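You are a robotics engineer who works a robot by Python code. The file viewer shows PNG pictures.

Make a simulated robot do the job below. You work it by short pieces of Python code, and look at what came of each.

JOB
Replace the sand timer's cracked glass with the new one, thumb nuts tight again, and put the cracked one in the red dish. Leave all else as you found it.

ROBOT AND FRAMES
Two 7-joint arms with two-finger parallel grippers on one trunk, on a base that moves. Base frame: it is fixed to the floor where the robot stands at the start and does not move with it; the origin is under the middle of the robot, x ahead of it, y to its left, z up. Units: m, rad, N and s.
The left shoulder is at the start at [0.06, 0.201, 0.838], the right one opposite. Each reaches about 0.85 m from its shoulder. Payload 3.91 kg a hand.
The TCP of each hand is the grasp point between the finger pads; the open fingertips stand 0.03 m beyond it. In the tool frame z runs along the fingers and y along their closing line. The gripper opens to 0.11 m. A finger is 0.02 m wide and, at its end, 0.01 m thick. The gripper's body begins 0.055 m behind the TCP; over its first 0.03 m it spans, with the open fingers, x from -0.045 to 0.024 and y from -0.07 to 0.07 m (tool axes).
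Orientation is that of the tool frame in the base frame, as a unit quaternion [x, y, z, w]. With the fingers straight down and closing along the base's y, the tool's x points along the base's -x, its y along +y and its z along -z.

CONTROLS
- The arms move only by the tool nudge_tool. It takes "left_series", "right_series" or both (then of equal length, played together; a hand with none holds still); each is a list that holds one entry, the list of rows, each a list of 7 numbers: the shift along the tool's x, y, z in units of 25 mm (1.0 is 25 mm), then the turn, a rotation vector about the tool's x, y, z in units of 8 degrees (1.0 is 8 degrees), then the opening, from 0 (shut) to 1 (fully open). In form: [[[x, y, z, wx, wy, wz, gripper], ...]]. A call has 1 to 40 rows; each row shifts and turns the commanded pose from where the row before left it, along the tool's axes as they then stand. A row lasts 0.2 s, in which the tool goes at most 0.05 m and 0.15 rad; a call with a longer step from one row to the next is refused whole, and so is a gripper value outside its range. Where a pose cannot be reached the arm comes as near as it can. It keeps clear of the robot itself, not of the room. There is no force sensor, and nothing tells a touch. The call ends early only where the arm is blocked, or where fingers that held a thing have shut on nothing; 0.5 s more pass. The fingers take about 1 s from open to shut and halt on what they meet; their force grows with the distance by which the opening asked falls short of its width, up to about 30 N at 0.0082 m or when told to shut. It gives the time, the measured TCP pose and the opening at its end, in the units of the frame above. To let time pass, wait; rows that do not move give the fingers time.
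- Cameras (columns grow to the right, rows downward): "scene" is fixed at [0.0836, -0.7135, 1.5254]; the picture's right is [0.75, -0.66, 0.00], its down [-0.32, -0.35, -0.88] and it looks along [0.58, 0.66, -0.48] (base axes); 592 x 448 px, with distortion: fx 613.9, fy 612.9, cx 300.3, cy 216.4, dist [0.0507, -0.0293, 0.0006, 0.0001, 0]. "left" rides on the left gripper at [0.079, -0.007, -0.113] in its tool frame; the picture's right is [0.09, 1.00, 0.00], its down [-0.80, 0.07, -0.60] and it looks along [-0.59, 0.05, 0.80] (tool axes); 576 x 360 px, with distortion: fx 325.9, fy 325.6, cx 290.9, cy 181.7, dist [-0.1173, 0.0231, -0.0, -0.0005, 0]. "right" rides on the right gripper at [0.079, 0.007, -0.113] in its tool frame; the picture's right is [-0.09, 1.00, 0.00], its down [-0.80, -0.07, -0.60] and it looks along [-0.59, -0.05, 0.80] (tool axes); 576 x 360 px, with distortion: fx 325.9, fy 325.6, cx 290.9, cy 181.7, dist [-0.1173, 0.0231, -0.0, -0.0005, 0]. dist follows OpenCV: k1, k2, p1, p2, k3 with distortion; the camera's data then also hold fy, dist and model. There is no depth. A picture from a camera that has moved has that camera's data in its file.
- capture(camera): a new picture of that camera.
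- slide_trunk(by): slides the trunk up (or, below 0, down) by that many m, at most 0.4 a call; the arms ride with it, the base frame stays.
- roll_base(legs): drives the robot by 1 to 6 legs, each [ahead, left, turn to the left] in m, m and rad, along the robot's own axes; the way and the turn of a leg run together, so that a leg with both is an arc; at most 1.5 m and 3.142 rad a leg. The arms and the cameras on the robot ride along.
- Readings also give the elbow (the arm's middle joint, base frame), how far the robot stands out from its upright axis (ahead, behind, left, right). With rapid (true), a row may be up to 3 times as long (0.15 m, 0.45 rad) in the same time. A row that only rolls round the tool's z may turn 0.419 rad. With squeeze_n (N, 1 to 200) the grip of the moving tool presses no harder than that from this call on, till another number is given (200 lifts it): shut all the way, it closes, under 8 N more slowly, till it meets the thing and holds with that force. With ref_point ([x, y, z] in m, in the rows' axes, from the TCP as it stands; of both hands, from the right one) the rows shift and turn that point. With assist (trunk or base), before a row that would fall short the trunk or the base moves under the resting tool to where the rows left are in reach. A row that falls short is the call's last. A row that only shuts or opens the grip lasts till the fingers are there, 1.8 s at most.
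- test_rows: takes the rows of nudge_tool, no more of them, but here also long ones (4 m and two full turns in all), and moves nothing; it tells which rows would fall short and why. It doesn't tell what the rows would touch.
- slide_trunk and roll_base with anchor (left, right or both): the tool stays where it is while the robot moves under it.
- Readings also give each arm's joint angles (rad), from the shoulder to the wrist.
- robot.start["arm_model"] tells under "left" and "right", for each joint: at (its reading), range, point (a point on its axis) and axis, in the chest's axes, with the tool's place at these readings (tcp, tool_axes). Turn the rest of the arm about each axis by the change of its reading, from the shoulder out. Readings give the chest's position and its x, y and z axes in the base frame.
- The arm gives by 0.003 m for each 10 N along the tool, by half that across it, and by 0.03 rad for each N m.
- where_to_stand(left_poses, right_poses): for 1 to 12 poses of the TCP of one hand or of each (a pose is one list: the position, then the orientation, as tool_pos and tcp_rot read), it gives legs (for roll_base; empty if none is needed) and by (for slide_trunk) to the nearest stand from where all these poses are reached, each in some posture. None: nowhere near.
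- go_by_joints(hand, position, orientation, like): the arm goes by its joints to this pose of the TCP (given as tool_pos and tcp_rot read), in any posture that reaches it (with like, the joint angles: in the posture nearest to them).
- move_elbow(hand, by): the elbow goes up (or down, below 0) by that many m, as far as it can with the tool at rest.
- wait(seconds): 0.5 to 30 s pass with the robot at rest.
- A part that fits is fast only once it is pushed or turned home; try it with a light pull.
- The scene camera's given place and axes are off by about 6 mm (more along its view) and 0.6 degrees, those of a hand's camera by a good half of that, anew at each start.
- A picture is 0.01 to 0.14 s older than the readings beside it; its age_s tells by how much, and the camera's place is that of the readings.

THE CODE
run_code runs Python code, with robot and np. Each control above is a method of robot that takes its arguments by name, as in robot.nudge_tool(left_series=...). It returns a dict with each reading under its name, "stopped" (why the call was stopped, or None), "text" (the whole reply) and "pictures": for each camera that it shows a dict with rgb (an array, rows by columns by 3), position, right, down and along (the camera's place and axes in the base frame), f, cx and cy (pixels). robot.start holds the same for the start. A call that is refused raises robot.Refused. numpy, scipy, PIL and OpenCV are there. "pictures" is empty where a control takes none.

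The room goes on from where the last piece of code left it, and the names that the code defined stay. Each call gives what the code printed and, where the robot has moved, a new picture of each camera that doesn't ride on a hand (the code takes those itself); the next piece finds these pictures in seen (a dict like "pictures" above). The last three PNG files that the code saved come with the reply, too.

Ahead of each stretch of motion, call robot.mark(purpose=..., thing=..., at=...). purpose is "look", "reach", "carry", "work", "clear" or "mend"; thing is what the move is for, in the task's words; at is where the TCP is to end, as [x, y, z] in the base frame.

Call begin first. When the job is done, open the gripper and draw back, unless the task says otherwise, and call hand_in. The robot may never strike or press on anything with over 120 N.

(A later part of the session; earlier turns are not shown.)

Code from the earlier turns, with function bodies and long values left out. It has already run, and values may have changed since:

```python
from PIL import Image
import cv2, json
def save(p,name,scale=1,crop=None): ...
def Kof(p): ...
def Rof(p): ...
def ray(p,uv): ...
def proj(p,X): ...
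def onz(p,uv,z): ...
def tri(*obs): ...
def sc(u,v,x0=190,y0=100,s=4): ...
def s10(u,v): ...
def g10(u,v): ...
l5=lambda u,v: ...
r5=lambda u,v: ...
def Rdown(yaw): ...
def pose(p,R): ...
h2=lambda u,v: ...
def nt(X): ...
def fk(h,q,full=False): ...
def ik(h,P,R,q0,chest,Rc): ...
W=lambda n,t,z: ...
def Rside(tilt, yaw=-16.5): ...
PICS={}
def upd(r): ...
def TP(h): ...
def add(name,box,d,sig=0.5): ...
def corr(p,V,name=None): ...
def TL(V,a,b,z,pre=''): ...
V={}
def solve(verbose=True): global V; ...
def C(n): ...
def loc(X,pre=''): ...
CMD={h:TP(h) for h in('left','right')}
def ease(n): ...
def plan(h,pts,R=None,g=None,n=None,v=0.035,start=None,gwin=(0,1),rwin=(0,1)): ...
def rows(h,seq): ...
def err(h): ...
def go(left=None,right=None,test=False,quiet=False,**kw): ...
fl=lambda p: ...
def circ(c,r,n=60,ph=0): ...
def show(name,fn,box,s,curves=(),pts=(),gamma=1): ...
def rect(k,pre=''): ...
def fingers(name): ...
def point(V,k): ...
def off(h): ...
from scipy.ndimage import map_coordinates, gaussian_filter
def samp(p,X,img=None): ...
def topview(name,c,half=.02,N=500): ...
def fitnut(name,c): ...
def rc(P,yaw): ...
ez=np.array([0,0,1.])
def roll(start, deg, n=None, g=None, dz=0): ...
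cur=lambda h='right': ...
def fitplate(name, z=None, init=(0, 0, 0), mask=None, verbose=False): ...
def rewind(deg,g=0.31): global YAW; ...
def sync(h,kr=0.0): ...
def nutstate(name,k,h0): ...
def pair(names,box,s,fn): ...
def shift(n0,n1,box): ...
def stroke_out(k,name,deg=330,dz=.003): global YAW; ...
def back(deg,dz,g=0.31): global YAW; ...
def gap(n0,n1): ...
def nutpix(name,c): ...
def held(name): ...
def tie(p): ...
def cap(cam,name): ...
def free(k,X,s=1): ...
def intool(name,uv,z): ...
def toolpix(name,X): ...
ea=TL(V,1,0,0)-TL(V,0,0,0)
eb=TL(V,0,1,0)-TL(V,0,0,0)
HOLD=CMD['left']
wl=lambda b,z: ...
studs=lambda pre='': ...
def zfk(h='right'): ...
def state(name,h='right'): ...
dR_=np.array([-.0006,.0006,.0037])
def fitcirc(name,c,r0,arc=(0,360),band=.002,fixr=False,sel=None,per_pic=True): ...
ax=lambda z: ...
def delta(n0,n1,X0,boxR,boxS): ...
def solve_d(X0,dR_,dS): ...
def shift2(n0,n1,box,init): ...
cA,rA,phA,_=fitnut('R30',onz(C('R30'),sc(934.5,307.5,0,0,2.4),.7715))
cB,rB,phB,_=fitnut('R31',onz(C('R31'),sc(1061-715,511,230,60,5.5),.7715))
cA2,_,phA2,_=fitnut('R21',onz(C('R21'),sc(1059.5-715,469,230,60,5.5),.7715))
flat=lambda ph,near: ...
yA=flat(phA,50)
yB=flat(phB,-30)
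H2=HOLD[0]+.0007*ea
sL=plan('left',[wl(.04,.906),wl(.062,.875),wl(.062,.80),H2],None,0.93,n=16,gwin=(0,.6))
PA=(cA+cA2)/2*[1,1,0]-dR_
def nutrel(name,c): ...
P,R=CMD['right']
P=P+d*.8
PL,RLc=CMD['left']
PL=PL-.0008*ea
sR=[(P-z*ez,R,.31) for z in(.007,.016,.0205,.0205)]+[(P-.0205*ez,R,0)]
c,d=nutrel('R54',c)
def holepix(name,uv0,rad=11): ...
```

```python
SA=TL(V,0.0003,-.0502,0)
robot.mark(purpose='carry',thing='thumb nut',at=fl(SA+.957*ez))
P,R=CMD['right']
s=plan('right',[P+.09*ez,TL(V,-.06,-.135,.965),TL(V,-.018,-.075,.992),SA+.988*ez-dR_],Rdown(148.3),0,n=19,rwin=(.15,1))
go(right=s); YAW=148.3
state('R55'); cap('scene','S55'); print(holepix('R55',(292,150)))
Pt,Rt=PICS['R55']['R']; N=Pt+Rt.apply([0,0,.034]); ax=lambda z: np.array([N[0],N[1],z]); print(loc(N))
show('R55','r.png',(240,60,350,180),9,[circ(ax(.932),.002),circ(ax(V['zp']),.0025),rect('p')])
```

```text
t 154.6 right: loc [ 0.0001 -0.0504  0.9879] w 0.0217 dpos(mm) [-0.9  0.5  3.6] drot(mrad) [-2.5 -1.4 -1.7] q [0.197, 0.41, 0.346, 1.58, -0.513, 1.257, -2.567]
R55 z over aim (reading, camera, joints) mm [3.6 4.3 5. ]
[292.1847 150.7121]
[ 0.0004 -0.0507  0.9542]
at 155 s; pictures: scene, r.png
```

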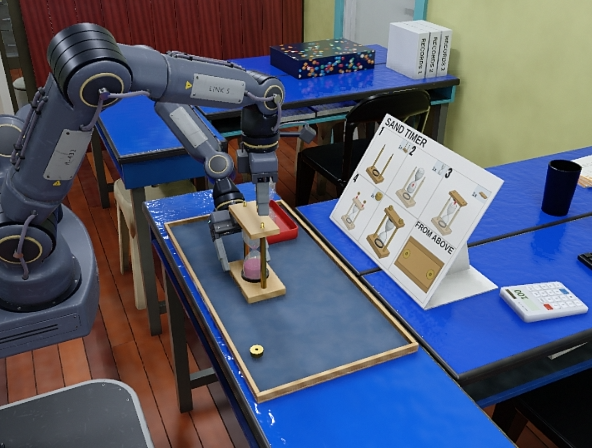

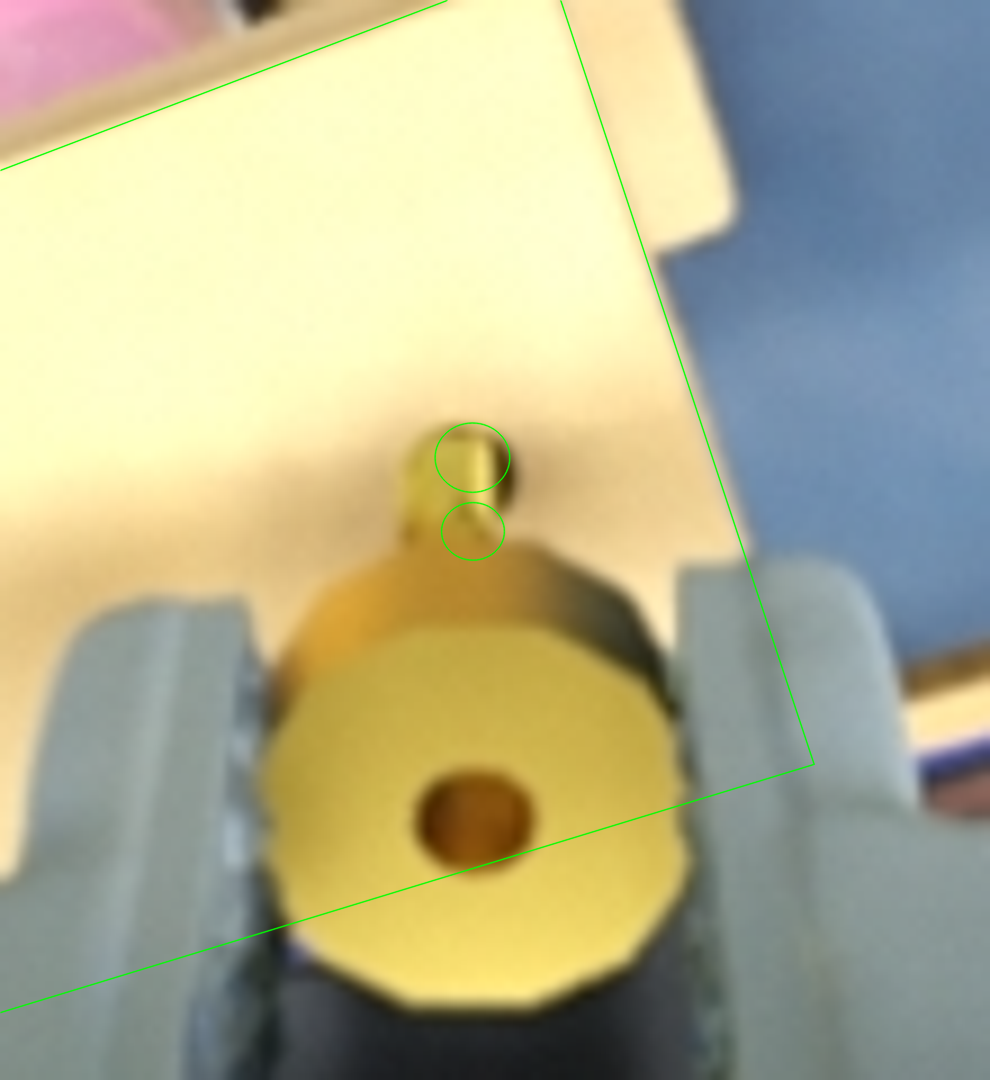

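```python
def enh(name,box,s,fn,curves=(),ch=None):
    show(name,fn,box,s,curves,gamma=1.8)
st=onz(C('R55'),sc(452,474,240,60,9),V['zp']); print(loc(st))
sx=lambda z: np.array([st[0],st[1],z])
enh('R55',(275,98,310,133),20,'a.png'); enh('R55',(275,98,310,133),20,'b.png',[circ(sx(.932),.002),circ(sx(.931),.0029),circ(sx(V['zp']),.0029)])
Image.fromarray(np.hstack([np.array(Image.open(f)) for f in('a.png','b.png')])).save('r.png')
import os; os.remove('a.png'); os.remove('b.png')
pair(['R9','R18','R55'],(230,30,360,210),3.7,'r2.png')
```

```text
[-0.0002 -0.049   0.9204]
at 155 s; pictures: r.png, r2.png
```

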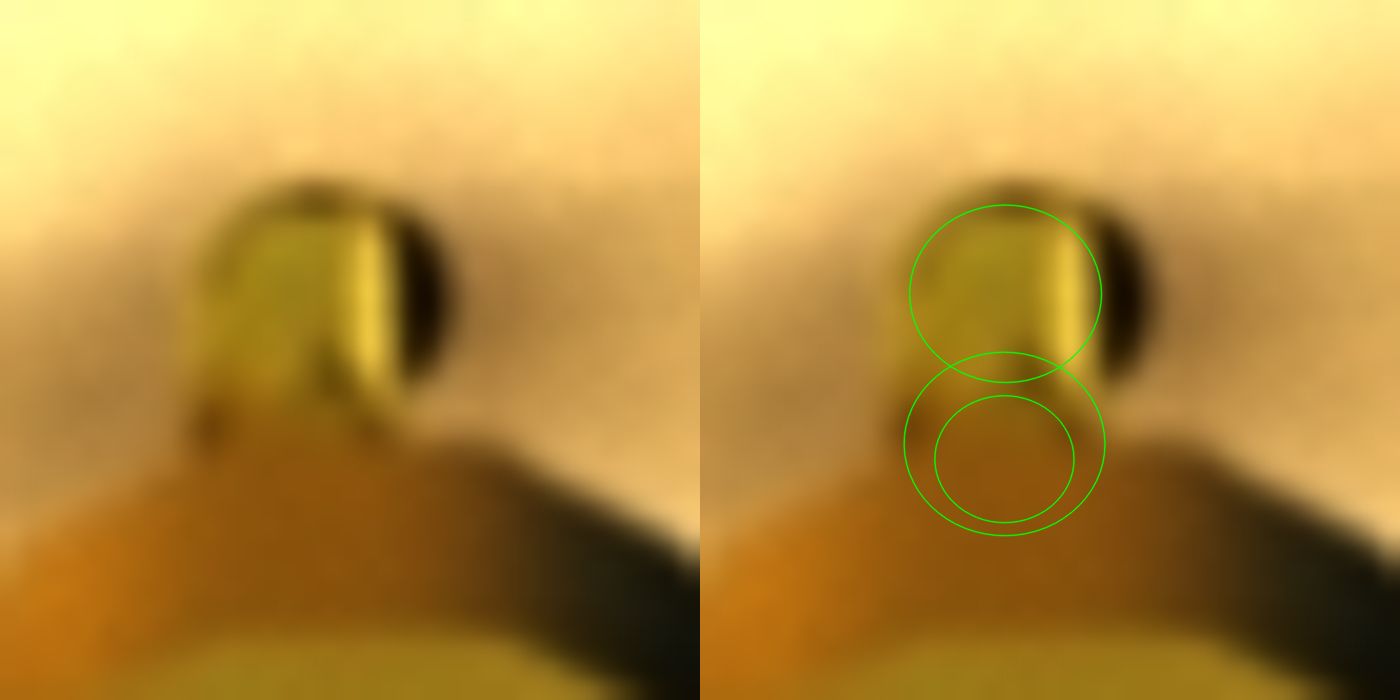

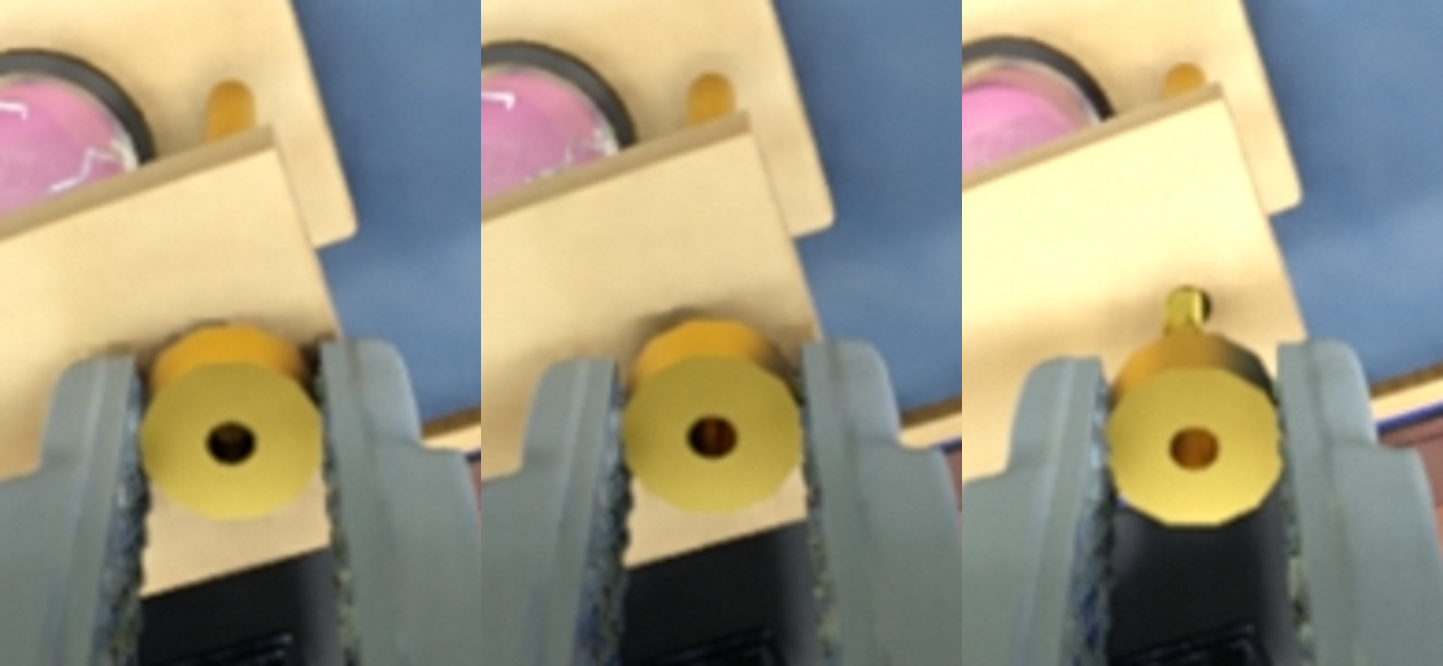

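```python
def edge(name,pts,nrm,band=.0025):
    p=C(name); dd=np.linspace(-band,band,51); X0=np.array(pts)
    I=samp(p,X0[:,None]+nrm[None,None]*dd[None,:,None]).sum(2)
    g=-gaussian_filter(I,(0,3),order=(0,1),mode='nearest')
    w=np.clip(g-0.7*g.max(1,keepdims=True),0,None); d=(w*dd).sum(1)/(w.sum(1)+1e-9); return float(np.median(d))
def platepos(name,sb):
    da=edge(name,[TL(V,V['pw'],sb*b,V['zp']) for b in np.arange(.038,.0621,.001)],ea)
    db=sb*edge(name,[TL(V,a,sb*V['pl'],V['zp']) for a in np.arange(.004,.027,.001)],sb*eb)
    return np.array([da,db])
st=onz(C('R55'),sc(297,295,275,98,20),V['zp']); pp=platepos('R55',-1); STUD=loc(st)[:2]-pp; print(loc(st),pp,STUD)
def aim(name,sb):
    Pt,Rt=PICS[name]['R']; x=intool(name,holepix(name,(292,150)),.02); N=Pt+Rt.apply([x[0],x[1],.034]); e=STUD+platepos(name,sb)-loc(N)[:2]
    print(name,'nut bottom',loc(N),'stud minus nut mm',(e*1000).round(2),'nut in tool',x); return e[0]*ea+e[1]*eb
e=aim('R55',-1)
P,R=CMD['right']
go(right=[(P+e*f-z*ez,R,0) for f,z in((.5,.005),(1,.012),(1,.0175),(1,.0195))])
state('R56'); e=aim('R56',-1); cap('scene','S56')
Pt,Rt=PICS['R56']['R']; N=Pt+Rt.apply([0,0,.034]); ax=lambda z: np.array([N[0],N[1],z])
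show('R56','r.png',(240,50,350,190),7,[circ(ax(V['zp']),.003),rect('p')]); pair(['S18','S56'],(235,185,295,255),12,'s.png')
```

```text
[-0.0002 -0.0488  0.9204] [-0.0003  0.0004] [ 0.0001 -0.0492]
R55 nut bottom [ 0.0005 -0.0507  0.9542] stud minus nut mm [-0.65  1.87] nut in tool [ 0.   -0.    0.02]
t 155.8 right: loc [-0.     -0.0488  0.9694] w 0.0217 dpos(mm) [-0.4  0.1  4.6] drot(mrad) [-4.4 -0.8 -1.7] q [0.202, 0.431, 0.337, 1.616, -0.529, 1.203, -2.548]
R56 z over aim (reading, camera, joints) mm [4.6 3.4 5.1]
R56 nut bottom [-0.0005 -0.0488  0.9348] stud minus nut mm [0.44 0.13] nut in tool [ 0.   -0.    0.02]
at 156 s; pictures: scene, r.png, s.png
```

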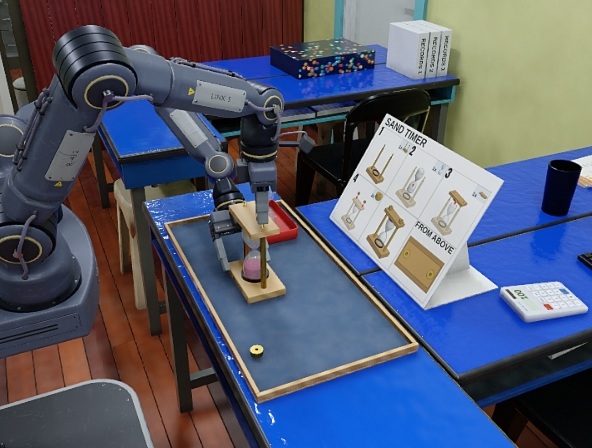

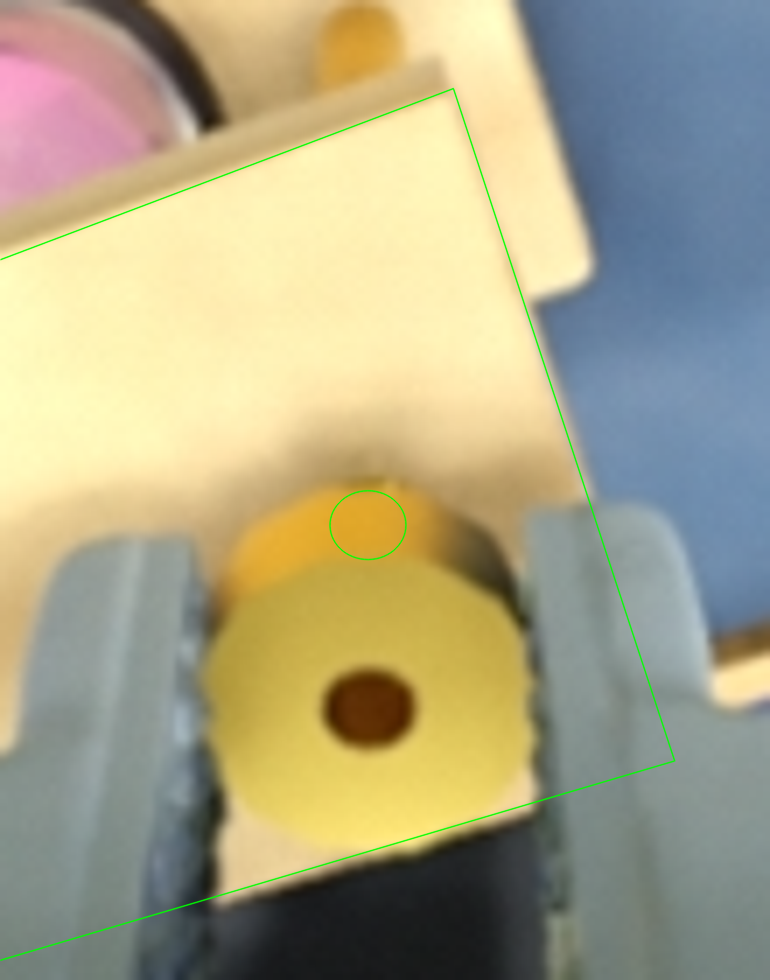

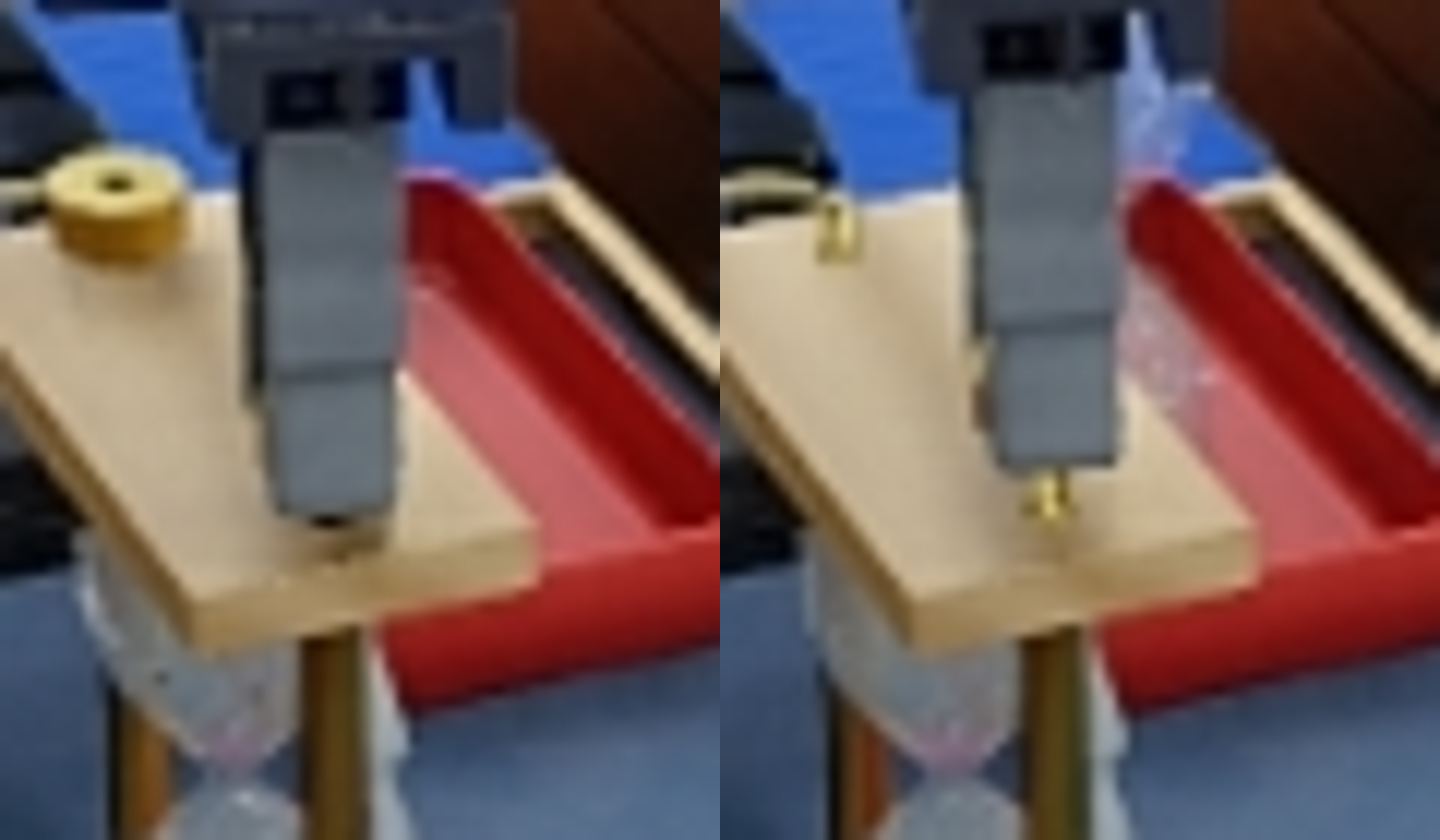

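```python
P,R=CMD['right']; P=P+e*.8
go(right=[(P-z*ez,R,0) for z in(.0015,.004,.0065)])
z=state('R57'); aim('R57',-1)
if z<5.6:
    P,R=CMD['right']; go(right=[(P-z*ez,R,0) for z in(.0025,.005,.0075)])
    z=state('R58'); aim('R58',-1)
    pair(['R14','R58'],(230,60,360,210),5.5,'r.png')
```

```text
t 156.9 right: loc [ 0.0012 -0.0484  0.9631] w 0.0217 dpos(mm) [0.5 0.1 4.8] drot(mrad) [-4.4 -0.8 -1.7] q [0.206, 0.44, 0.333, 1.625, -0.536, 1.185, -2.545]
R57 z over aim (reading, camera, joints) mm [4.8 4.3 4.6]
R57 nut bottom [ 0.0002 -0.0488  0.9288] stud minus nut mm [-0.42  0.22] nut in tool [-0.    0.    0.02]
t 157.6 right: loc [-0.0004 -0.0489  0.9573] w 0.0217 dpos(mm) [-1.2  0.1  6.5] drot(mrad) [-4.4 -0.8 -1.7] q [0.208, 0.447, 0.33, 1.632, -0.539, 1.171, -2.541]
R58 z over aim (reading, camera, joints) mm [6.5 5.8 7.3]
R58 nut bottom [-0.0009 -0.0491  0.9229] stud minus nut mm [-0.08 -0.01] nut in tool [0.0001 0.     0.02  ]
at 158 s; pictures: scene, r.png
```

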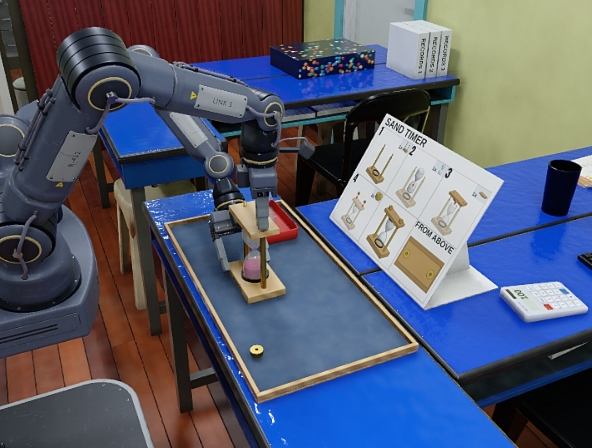

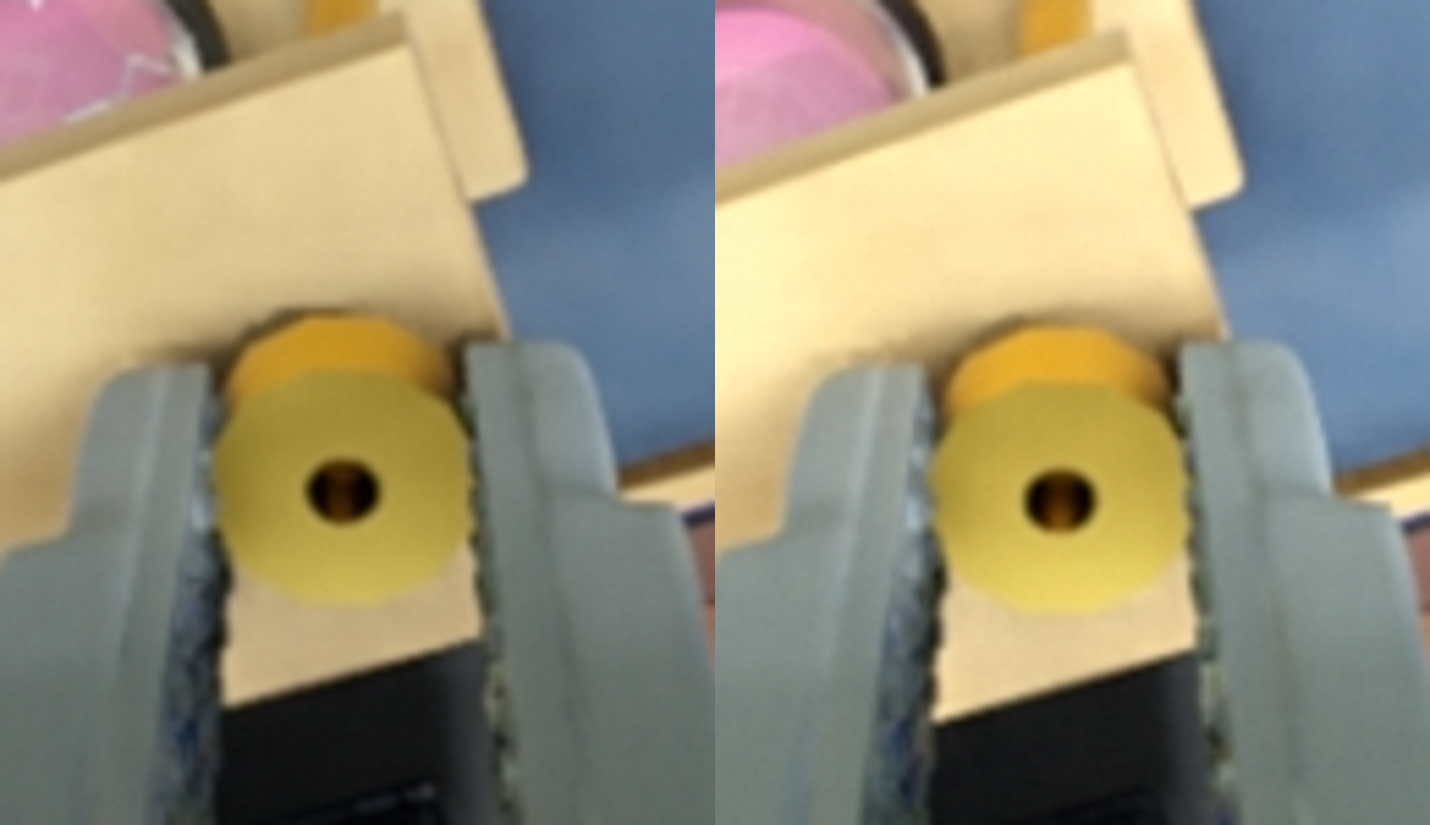

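```python
robot.mark(purpose='work',thing='thumb nut',at=fl(TP('right')[0]))
IN={'A':0,'B':0}
def rise(name,sb):
    # nut top height over its tight height, from its parallax against the stud's place on the plate
    xy=STUD+platepos(name,sb); X=TL(V,xy[0],xy[1],0); o,d=ray(C(name),holepix(name,(292,150))); t=((X-o)[:2]@d[:2])/(d[:2]@d[:2]); Q=o+t*d
    c,r,ph,am=fitnut(name,Q); Pt,Rt=PICS[name]['R']
    print(name,'rise mm',round((Q[2]-V['zn'])*1000,2),'phase',round(ph,1),round(am*1000,2),'nut in tool',Rt.inv().apply(Q-Pt)); return Q
rise('R58',-1)
s=roll(cur(),-30,n=4); s+=roll(s[-1],-300,dz=-.0005)
go(right=s); YAW-=330; IN['A']+=330
state('R59'); rise('R59',-1); print(err('left'))
pair(['R12','R59'],(230,60,360,210),5.5,'r.png')
```

```text
R58 rise mm 2.45 phase 5.4 0.13 nut in tool [0.0001 0.     0.02  ]
t 161.8 right: loc [-0.0003 -0.0484  0.9572] w 0.0217 dpos(mm) [-1.   0.5  6.9] drot(mrad) [ 2.  -0.   3.7] q [-0.616, 0.559, -0.827, 1.628, 0.061, 1.07, 2.735]
R59 z over aim (reading, camera, joints) mm [6.9 4.5 7. ]
R59 rise mm 1.29 phase 6.6 0.13 nut in tool [ 0.     -0.0004  0.0203]
left: loc [0.0007 0.0685 0.7918] w 0.0834 dpos(mm) [ 0.6 -0.1  1.4] drot(mrad) [ 1.5 -5.7  1.1] q [0.026, 1.206, 0.534, 1.552, -0.175, 0.375, -1.258]
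at 162 s; pictures: scene, r.png
```

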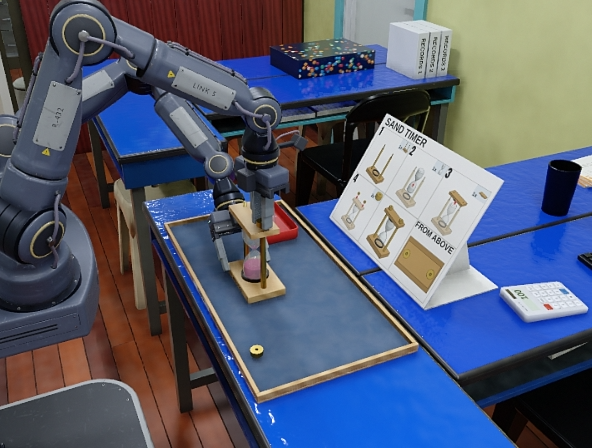

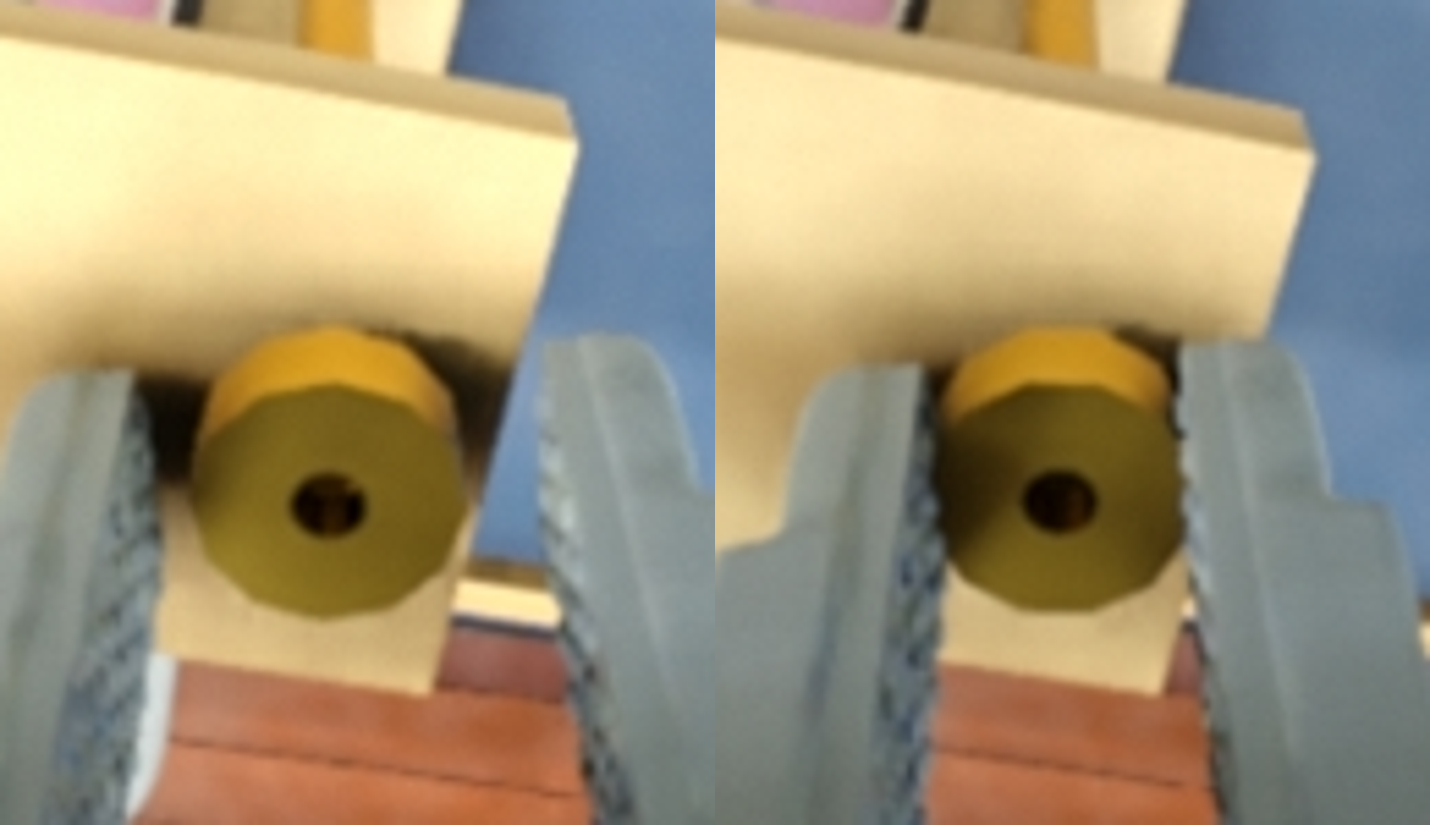

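```python
def stroke_in(k,name,deg,dz=-.0007):
    global YAW
    s=[(*CMD['right'],0.0)]
    go(right=s+roll(s[-1],-deg,dz=dz)); YAW-=deg; IN[k]+=deg
    state(name); rise(name,-1 if k=='A' else 1); print(IN,YAW,'left',loc(TP('left')[0]))
back(330,.0013); cap('right','R60'); rise('R60',-1)
stroke_in('A','R61',330)
back(345,0); cap('right','R62'); rise('R62',-1)
stroke_in('A','R63',240,-.0005)
pair(['R59','R61','R63'],(255,110,330,185),6.3,'r.png')
```

```text
t 166.3 right: loc [ 0.0006 -0.0485  0.956 ] w 0.0346 dpos(mm) [-0.1  0.2  4.4] drot(mrad) [ 3.8 -1.1  2.2] q [0.223, 0.452, 0.346, 1.628, -0.539, 1.175, -2.545]
R60 rise mm 2.02 phase 7.0 0.14 nut in tool [-0.0003  0.0003  0.019 ]
t 170.8 right: loc [-0.0005 -0.0495  0.9544] w 0.0213 dpos(mm) [-1.5 -0.5  3.5] drot(mrad) [ 2.  -2.  -2.3] q [-0.609, 0.55, -0.812, 1.635, 0.047, 1.059, 2.751]
R61 z over aim (reading, camera, joints) mm [3.5 3.5 5.6]
R61 rise mm 0.46 phase 21.6 0.14 nut in tool [ 0.     -0.0002  0.0195]
{'A': 660, 'B': 0} -181.7 left [0.0008 0.0684 0.7919]
t 175.3 right: loc [-0.0009 -0.0492  0.9547] w 0.0344 dpos(mm) [-1.8 -0.   3.8] drot(mrad) [-1.7  2.3  6.5] q [0.264, 0.457, 0.403, 1.634, -0.571, 1.183, -2.786]
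R62 rise mm 0.63 phase 20.7 0.15 nut in tool [0.0003 0.0003 0.0199]
t 179.5 right: loc [-0.0004 -0.0497  0.9542] w 0.0229 dpos(mm) [-1.5 -0.7  3.8] drot(mrad) [ 1.2  1.6 -1.1] q [-0.316, 0.456, -0.38, 1.632, -0.211, 1.079, 1.127]
R63 z over aim (reading, camera, joints) mm [3.8 4.2 6. ]
R63 rise mm 1.88 phase 19.9 0.14 nut in tool [ 0.0004 -0.0002  0.0181]
{'A': 900, 'B': 0} -76.69999999999999 left [0.0007 0.0685 0.7919]
at 180 s; pictures: scene, r.png
```

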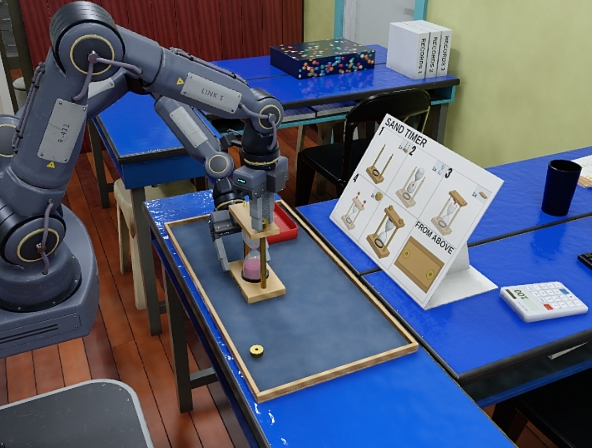

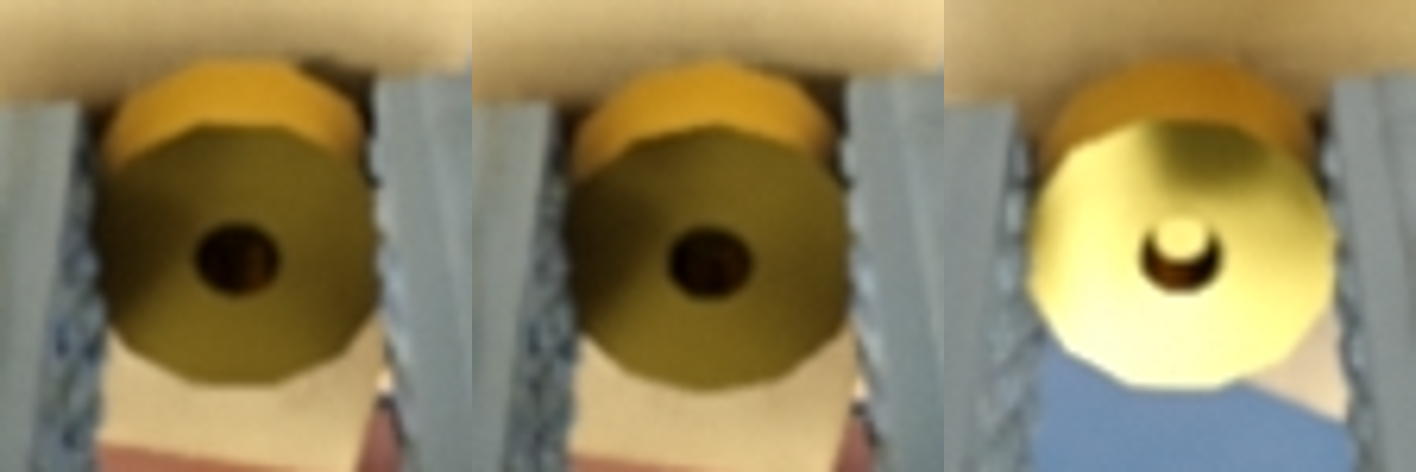

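```python
def phase(name):
    Pt,Rt=PICS[name]['R']; c,r,ph,am=fitnut(name,Pt+Rt.apply([0,0,.0205])); 
    lag=(Rt*CMD['right'][1].inv()).as_rotvec()[2]
    print(name,'phase',round(ph,1),round(am*1000,2),'in hand',round((ph-YAW)%30,1),'yaw lag mrad',round(lag*1000,1),'nut',loc(c),IN); return ph
def step_in(k,name,deg):
    global YAW
    go(right=roll(cur(),-deg,n=int(np.ceil(deg/12))+1)); YAW-=deg; IN[k]+=deg
    cap('right',name); print(err('left')); return phase(name)
p0=phase('R63'); p1=step_in('A','R64',50); print('slip',(p1-p0+50+10)%30-10)
pair(['R8','R63','R64'],(255,110,330,185),6.3,'r.png')
```

```text
R63 phase 19.9 0.15 in hand 6.6 yaw lag mrad -1.1 nut [-0.0006 -0.05    0.9339] {'A': 900, 'B': 0}
t 181.1 right: loc [-0.0007 -0.0491  0.9546] w 0.0229 dpos(mm) [-1.6 -0.   4.2] drot(mrad) [-2.7  0.9 -1.2] q [-0.452, 0.487, -0.571, 1.634, -0.108, 1.066, 1.918]
left: loc [0.0007 0.0685 0.7918] w 0.0834 dpos(mm) [ 0.6 -0.1  1.4] drot(mrad) [-1.4 -3.2 -1.3] q [0.031, 1.208, 0.539, 1.553, -0.176, 0.375, -1.264]
R64 phase 29.9 0.15 in hand 6.6 yaw lag mrad 0.2 nut [-0.001  -0.0493  0.934 ] {'A': 950, 'B': 0}
slip -0.00022984660841984805
at 181 s; pictures: scene, r.png
```

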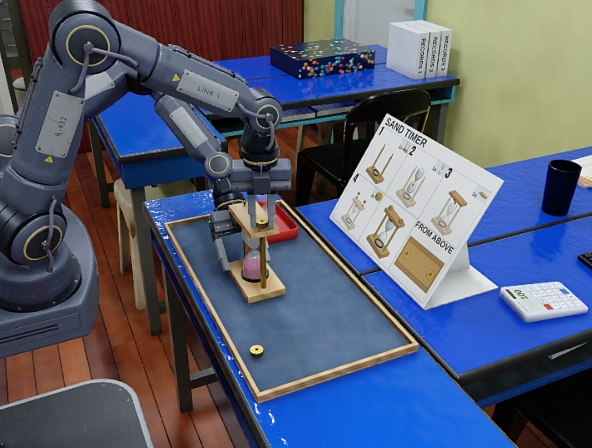

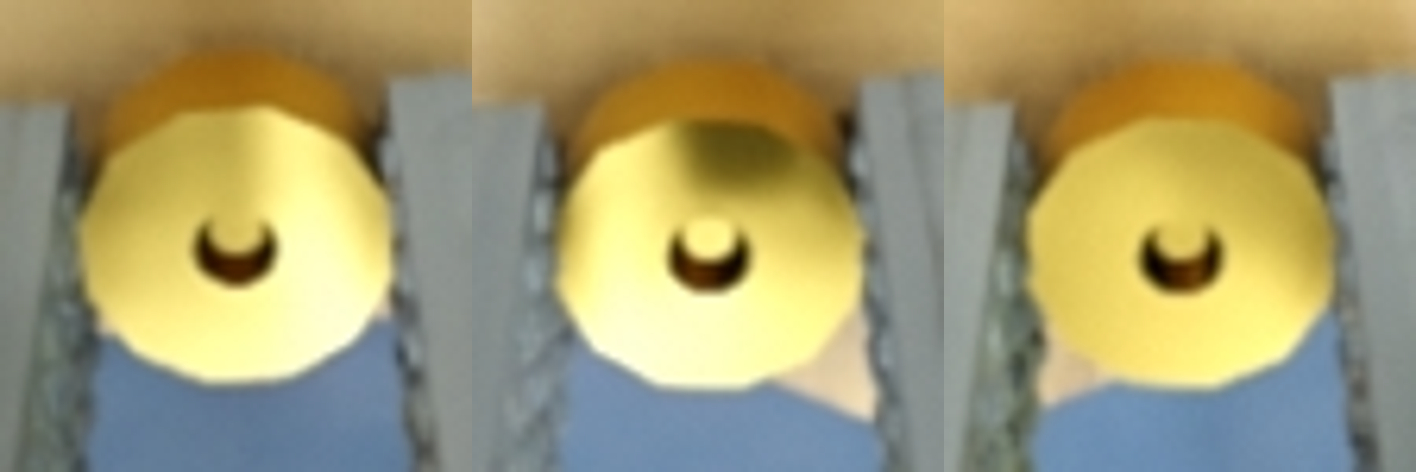

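```python
p0=p1; p1=step_in('A','R65',65); print('slip',(p1-p0+65+3)%30-3)
pair(['R7','R64','R65'],(255,110,330,185),6.3,'r.png')
```

```text
t 183.0 right: loc [-0.0006 -0.049   0.9544] w 0.0228 dpos(mm) [-1.4 -0.   4. ] drot(mrad) [ 2.  -0.2 -2.1] q [-0.644, 0.572, -0.871, 1.634, 0.094, 1.065, 2.89]
left: loc [0.0009 0.0683 0.7919] w 0.0834 dpos(mm) [ 0.7 -0.3  1.5] drot(mrad) [-1.2 -2.1  1.3] q [0.031, 1.206, 0.538, 1.555, -0.175, 0.374, -1.262]
R65 phase 25.2 0.14 in hand 6.9 yaw lag mrad -1.6 nut [-0.0012 -0.0494  0.9339] {'A': 1015, 'B': 0}
slip 0.26853280147211933
at 183 s; pictures: scene, r.png
```

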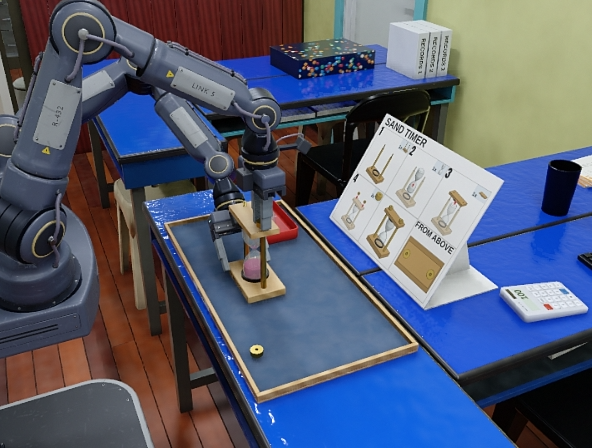

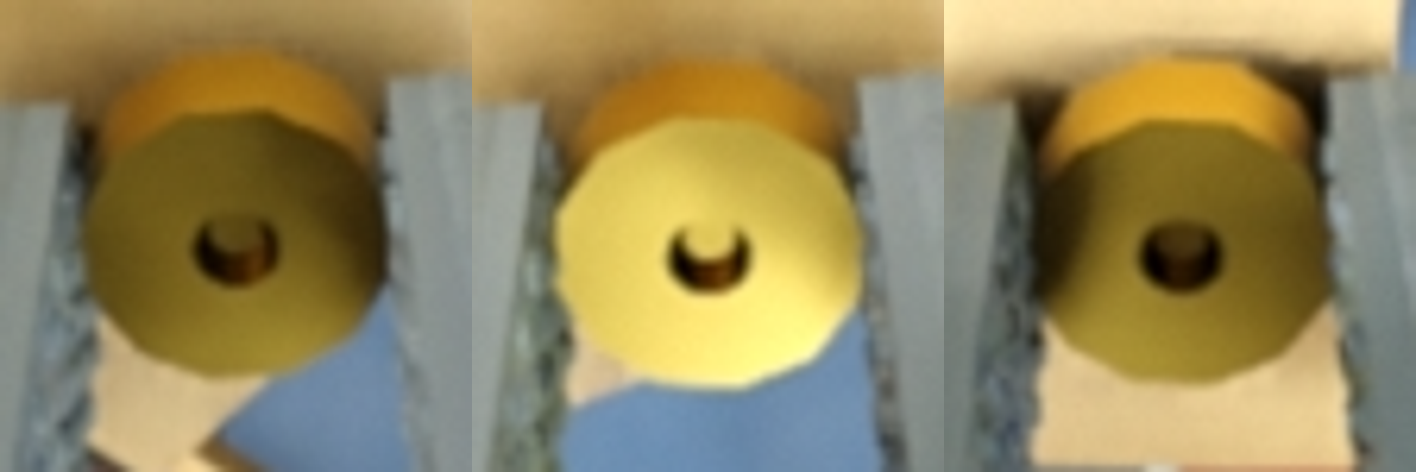

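```python
import matplotlib; matplotlib.use('Agg')
```

```text
Traceback (most recent call last):
  File "code66", line 2, in <module>
    import matplotlib; matplotlib.use('Agg')
    ^^^^^^^^^^^^^^^^^
ModuleNotFoundError: No module named 'matplotlib'
at 183 s; pictures: none, as the robot has not moved
```

```python
def holeview(name,z=.0205):
    Pt,Rt=PICS[name]['R']; c,r,ph,am=fitnut(name,Pt+Rt.apply([0,0,z])); g=np.linspace(-.005,.005,240)
    X=c+g[None,:,None]*Rt.apply([0,1,0])+g[:,None,None]*Rt.apply([-1,0,0])
    uv=proj(C(name),X.reshape(-1,3)).reshape(240,240,2).astype(np.float32)
    im=cv2.remap(np.asarray(PICS[name]['rgb']).astype(np.float32),uv[...,0],uv[...,1],cv2.INTER_CUBIC)
    pr=im[:,105:135,1].mean(1); d=gaussian_filter(pr,5,order=1); i=60+np.argmin(d[60:170]); j=170+np.argmax(d[170:230])
    print(name,'tip edge',round(g[i]*1000,2),'hole edge',round(g[j]*1000,2),'between',round((g[j]-g[i])*1000,2))
    return np.clip(im*200/im[...,1].max(),0,255).astype(np.uint8)
Image.fromarray(np.vstack([np.hstack([holeview(n) for n in r]) for r in(['R6','R7','R8','R23','R9'],['R24','R61','R63','R64','R65'])])).save('t.png')
```

```text
R6 tip edge 0.23 hole edge 3.24 between 3.01
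R7 tip edge 0.23 hole edge 3.28 between 3.05
R8 tip edge 0.19 hole edge 3.16 between 2.97
R23 tip edge 0.27 hole edge 3.03 between 2.76
R9 tip edge -2.49 hole edge 3.16 between 5.65
R24 tip edge -2.49 hole edge 3.16 between 5.65
R61 tip edge -2.49 hole edge 3.08 between 5.56
R63 tip edge 0.02 hole edge 2.95 between 2.93
R64 tip edge 0.1 hole edge 3.08 between 2.97
R65 tip edge 0.06 hole edge 3.16 between 3.1
at 183 s; pictures: t.png
```

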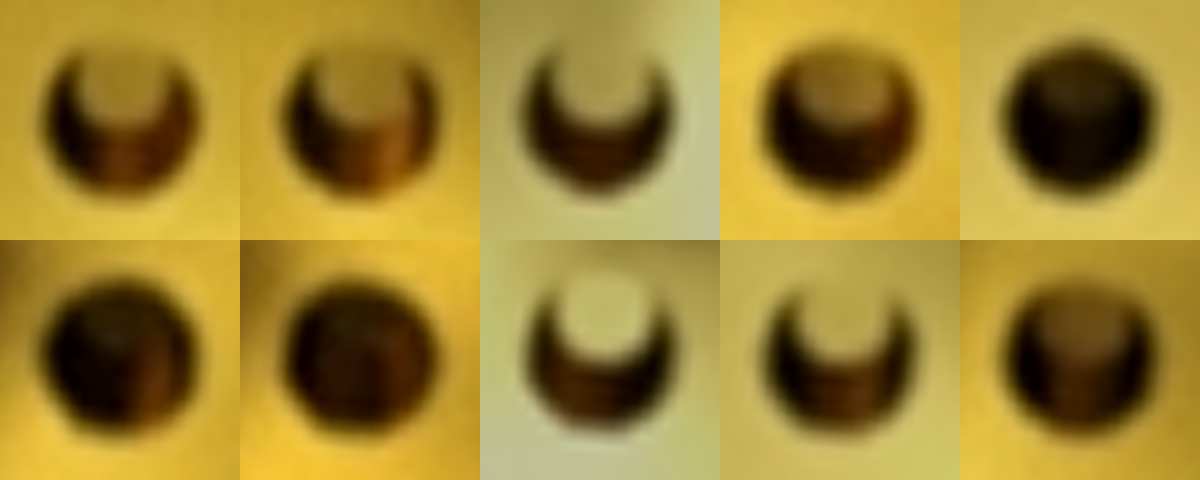

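```python
back(-19.8-YAW,0)
go(right=[(*CMD['right'],0.0)]); cap('right','R66'); p0=phase('R66')
p1=step_in('A','R67',80); print('slip',(p1-p0+80+3)%30-3)
cap('scene','S67'); print('base',shift('S56','S67',(242,286,292,308)))
holeview('R67'); pair(['R66','R67'],(230,60,360,210),5.5,'r.png')
```

```text
t 186.5 right: loc [-0.0008 -0.0494  0.9549] w 0.0336 dpos(mm) [-1.8 -0.3  4.5] drot(mrad) [ 0.   0.  -2.1] q [-0.187, 0.438, -0.204, 1.634, -0.298, 1.096, 0.204]
t 187.3 right: loc [ 0.0004 -0.0498  0.9557] w 0.0228 dpos(mm) [-0.7 -1.   5.3] drot(mrad) [ 0.3  2.  -2.1] q [-0.187, 0.438, -0.204, 1.632, -0.297, 1.098, 0.204]
R66 phase 24.2 0.17 in hand 14.0 yaw lag mrad -2.3 nut [-0.0002 -0.0494  0.9348] {'A': 1015, 'B': 0}
t 189.4 right: loc [ 0.0008 -0.0494  0.9555] w 0.0228 dpos(mm) [-0.2 -0.7  5.1] drot(mrad) [0.2 2.8 1.2] q [-0.394, 0.473, -0.489, 1.63, -0.154, 1.075, 1.482]
left: loc [0.0007 0.0684 0.7919] w 0.0834 dpos(mm) [ 0.6 -0.2  1.5] drot(mrad) [ 0.4 -4.2  0.6] q [0.028, 1.206, 0.534, 1.553, -0.175, 0.375, -1.258]
R67 phase 6.2 0.16 in hand 16.0 yaw lag mrad 1.5 nut [-0.     -0.0492  0.9351] {'A': 1095, 'B': 0}
slip 1.9553670579645086
base (array([-0.02,  0.07]), 0.997)
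R67 tip edge 0.23 hole edge 2.82 between 2.59
at 189 s; pictures: scene, r.png
```

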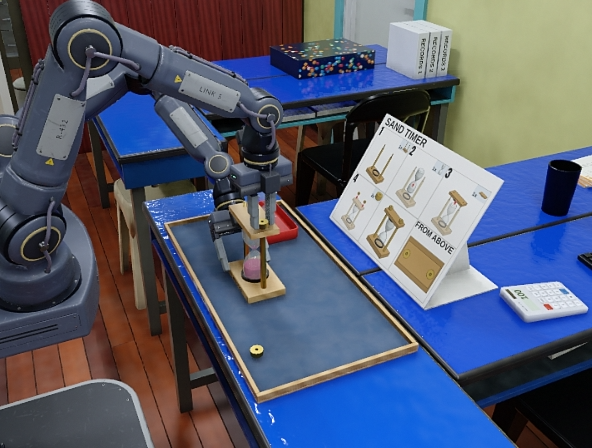

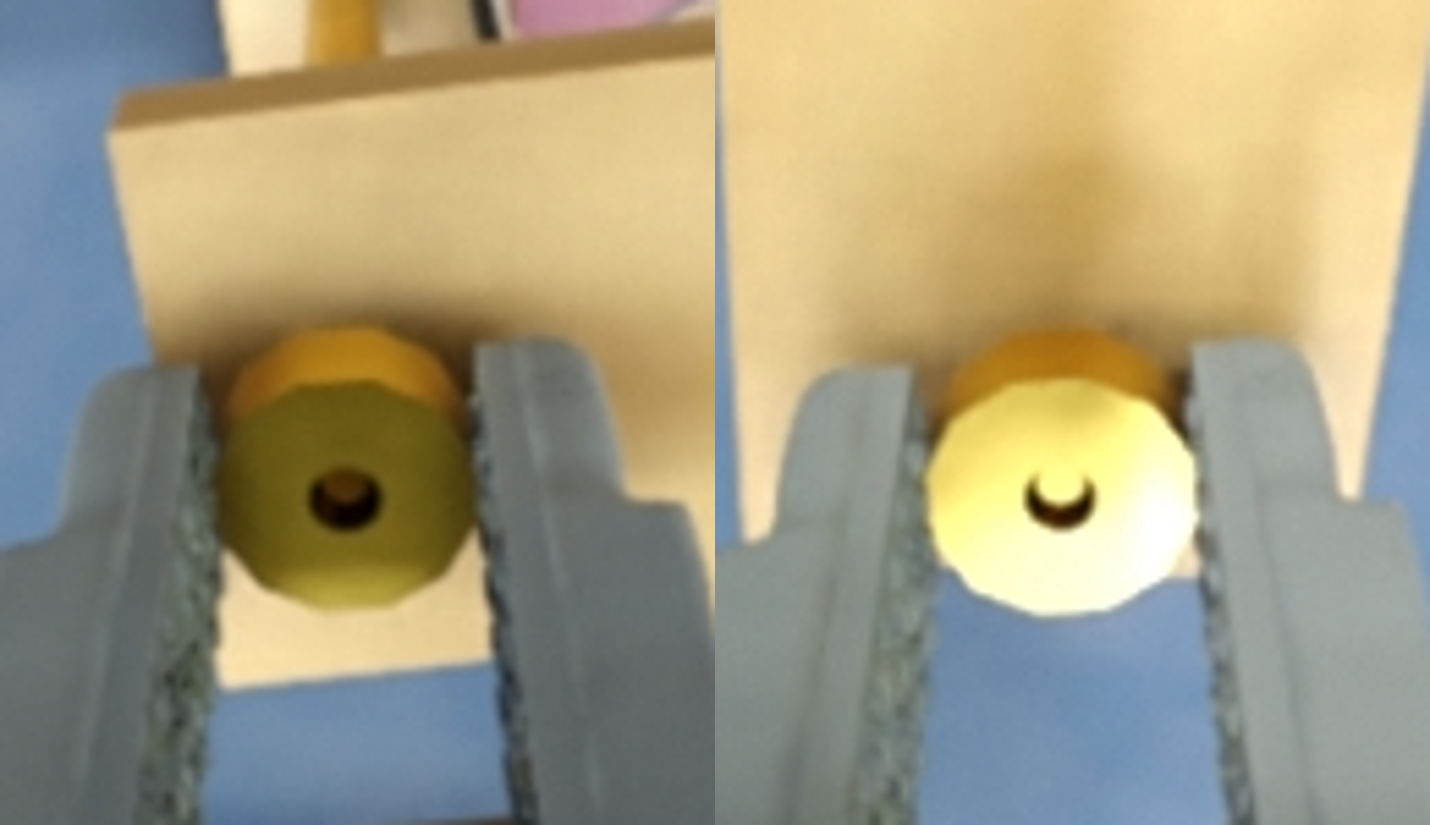

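```python
p0=p1; p1=step_in('A','R68',20); print('slip',(p1-p0+20+3)%30-3)
cap('scene','S68'); print('base',shift('S56','S68',(242,286,292,308)))
holeview('R68'); pair(['R67','R68'],(230,60,360,210),5.5,'r.png')
```

```text
t 190.4 right: loc [ 0.0004 -0.0471  0.9556] w 0.0227 dpos(mm) [0.1 1.6 5.2] drot(mrad) [ 2.7 -0.7  5.5] q [-0.447, 0.487, -0.565, 1.63, -0.108, 1.072, 1.792]
left: loc [0.0008 0.0684 0.7919] w 0.0834 dpos(mm) [ 0.7 -0.2  1.5] drot(mrad) [ 1.7 -4.2 -2.6] q [0.028, 1.206, 0.534, 1.552, -0.176, 0.377, -1.26]
R68 phase 19.6 0.17 in hand 19.4 yaw lag mrad 4.3 nut [-0.0003 -0.0484  0.9342] {'A': 1115, 'B': 0}
slip 3.3978692110085404
base (array([-0.03,  0.1 ]), 0.996)
R68 tip edge 0.31 hole edge 3.08 between 2.76
at 190 s; pictures: scene, r.png
```

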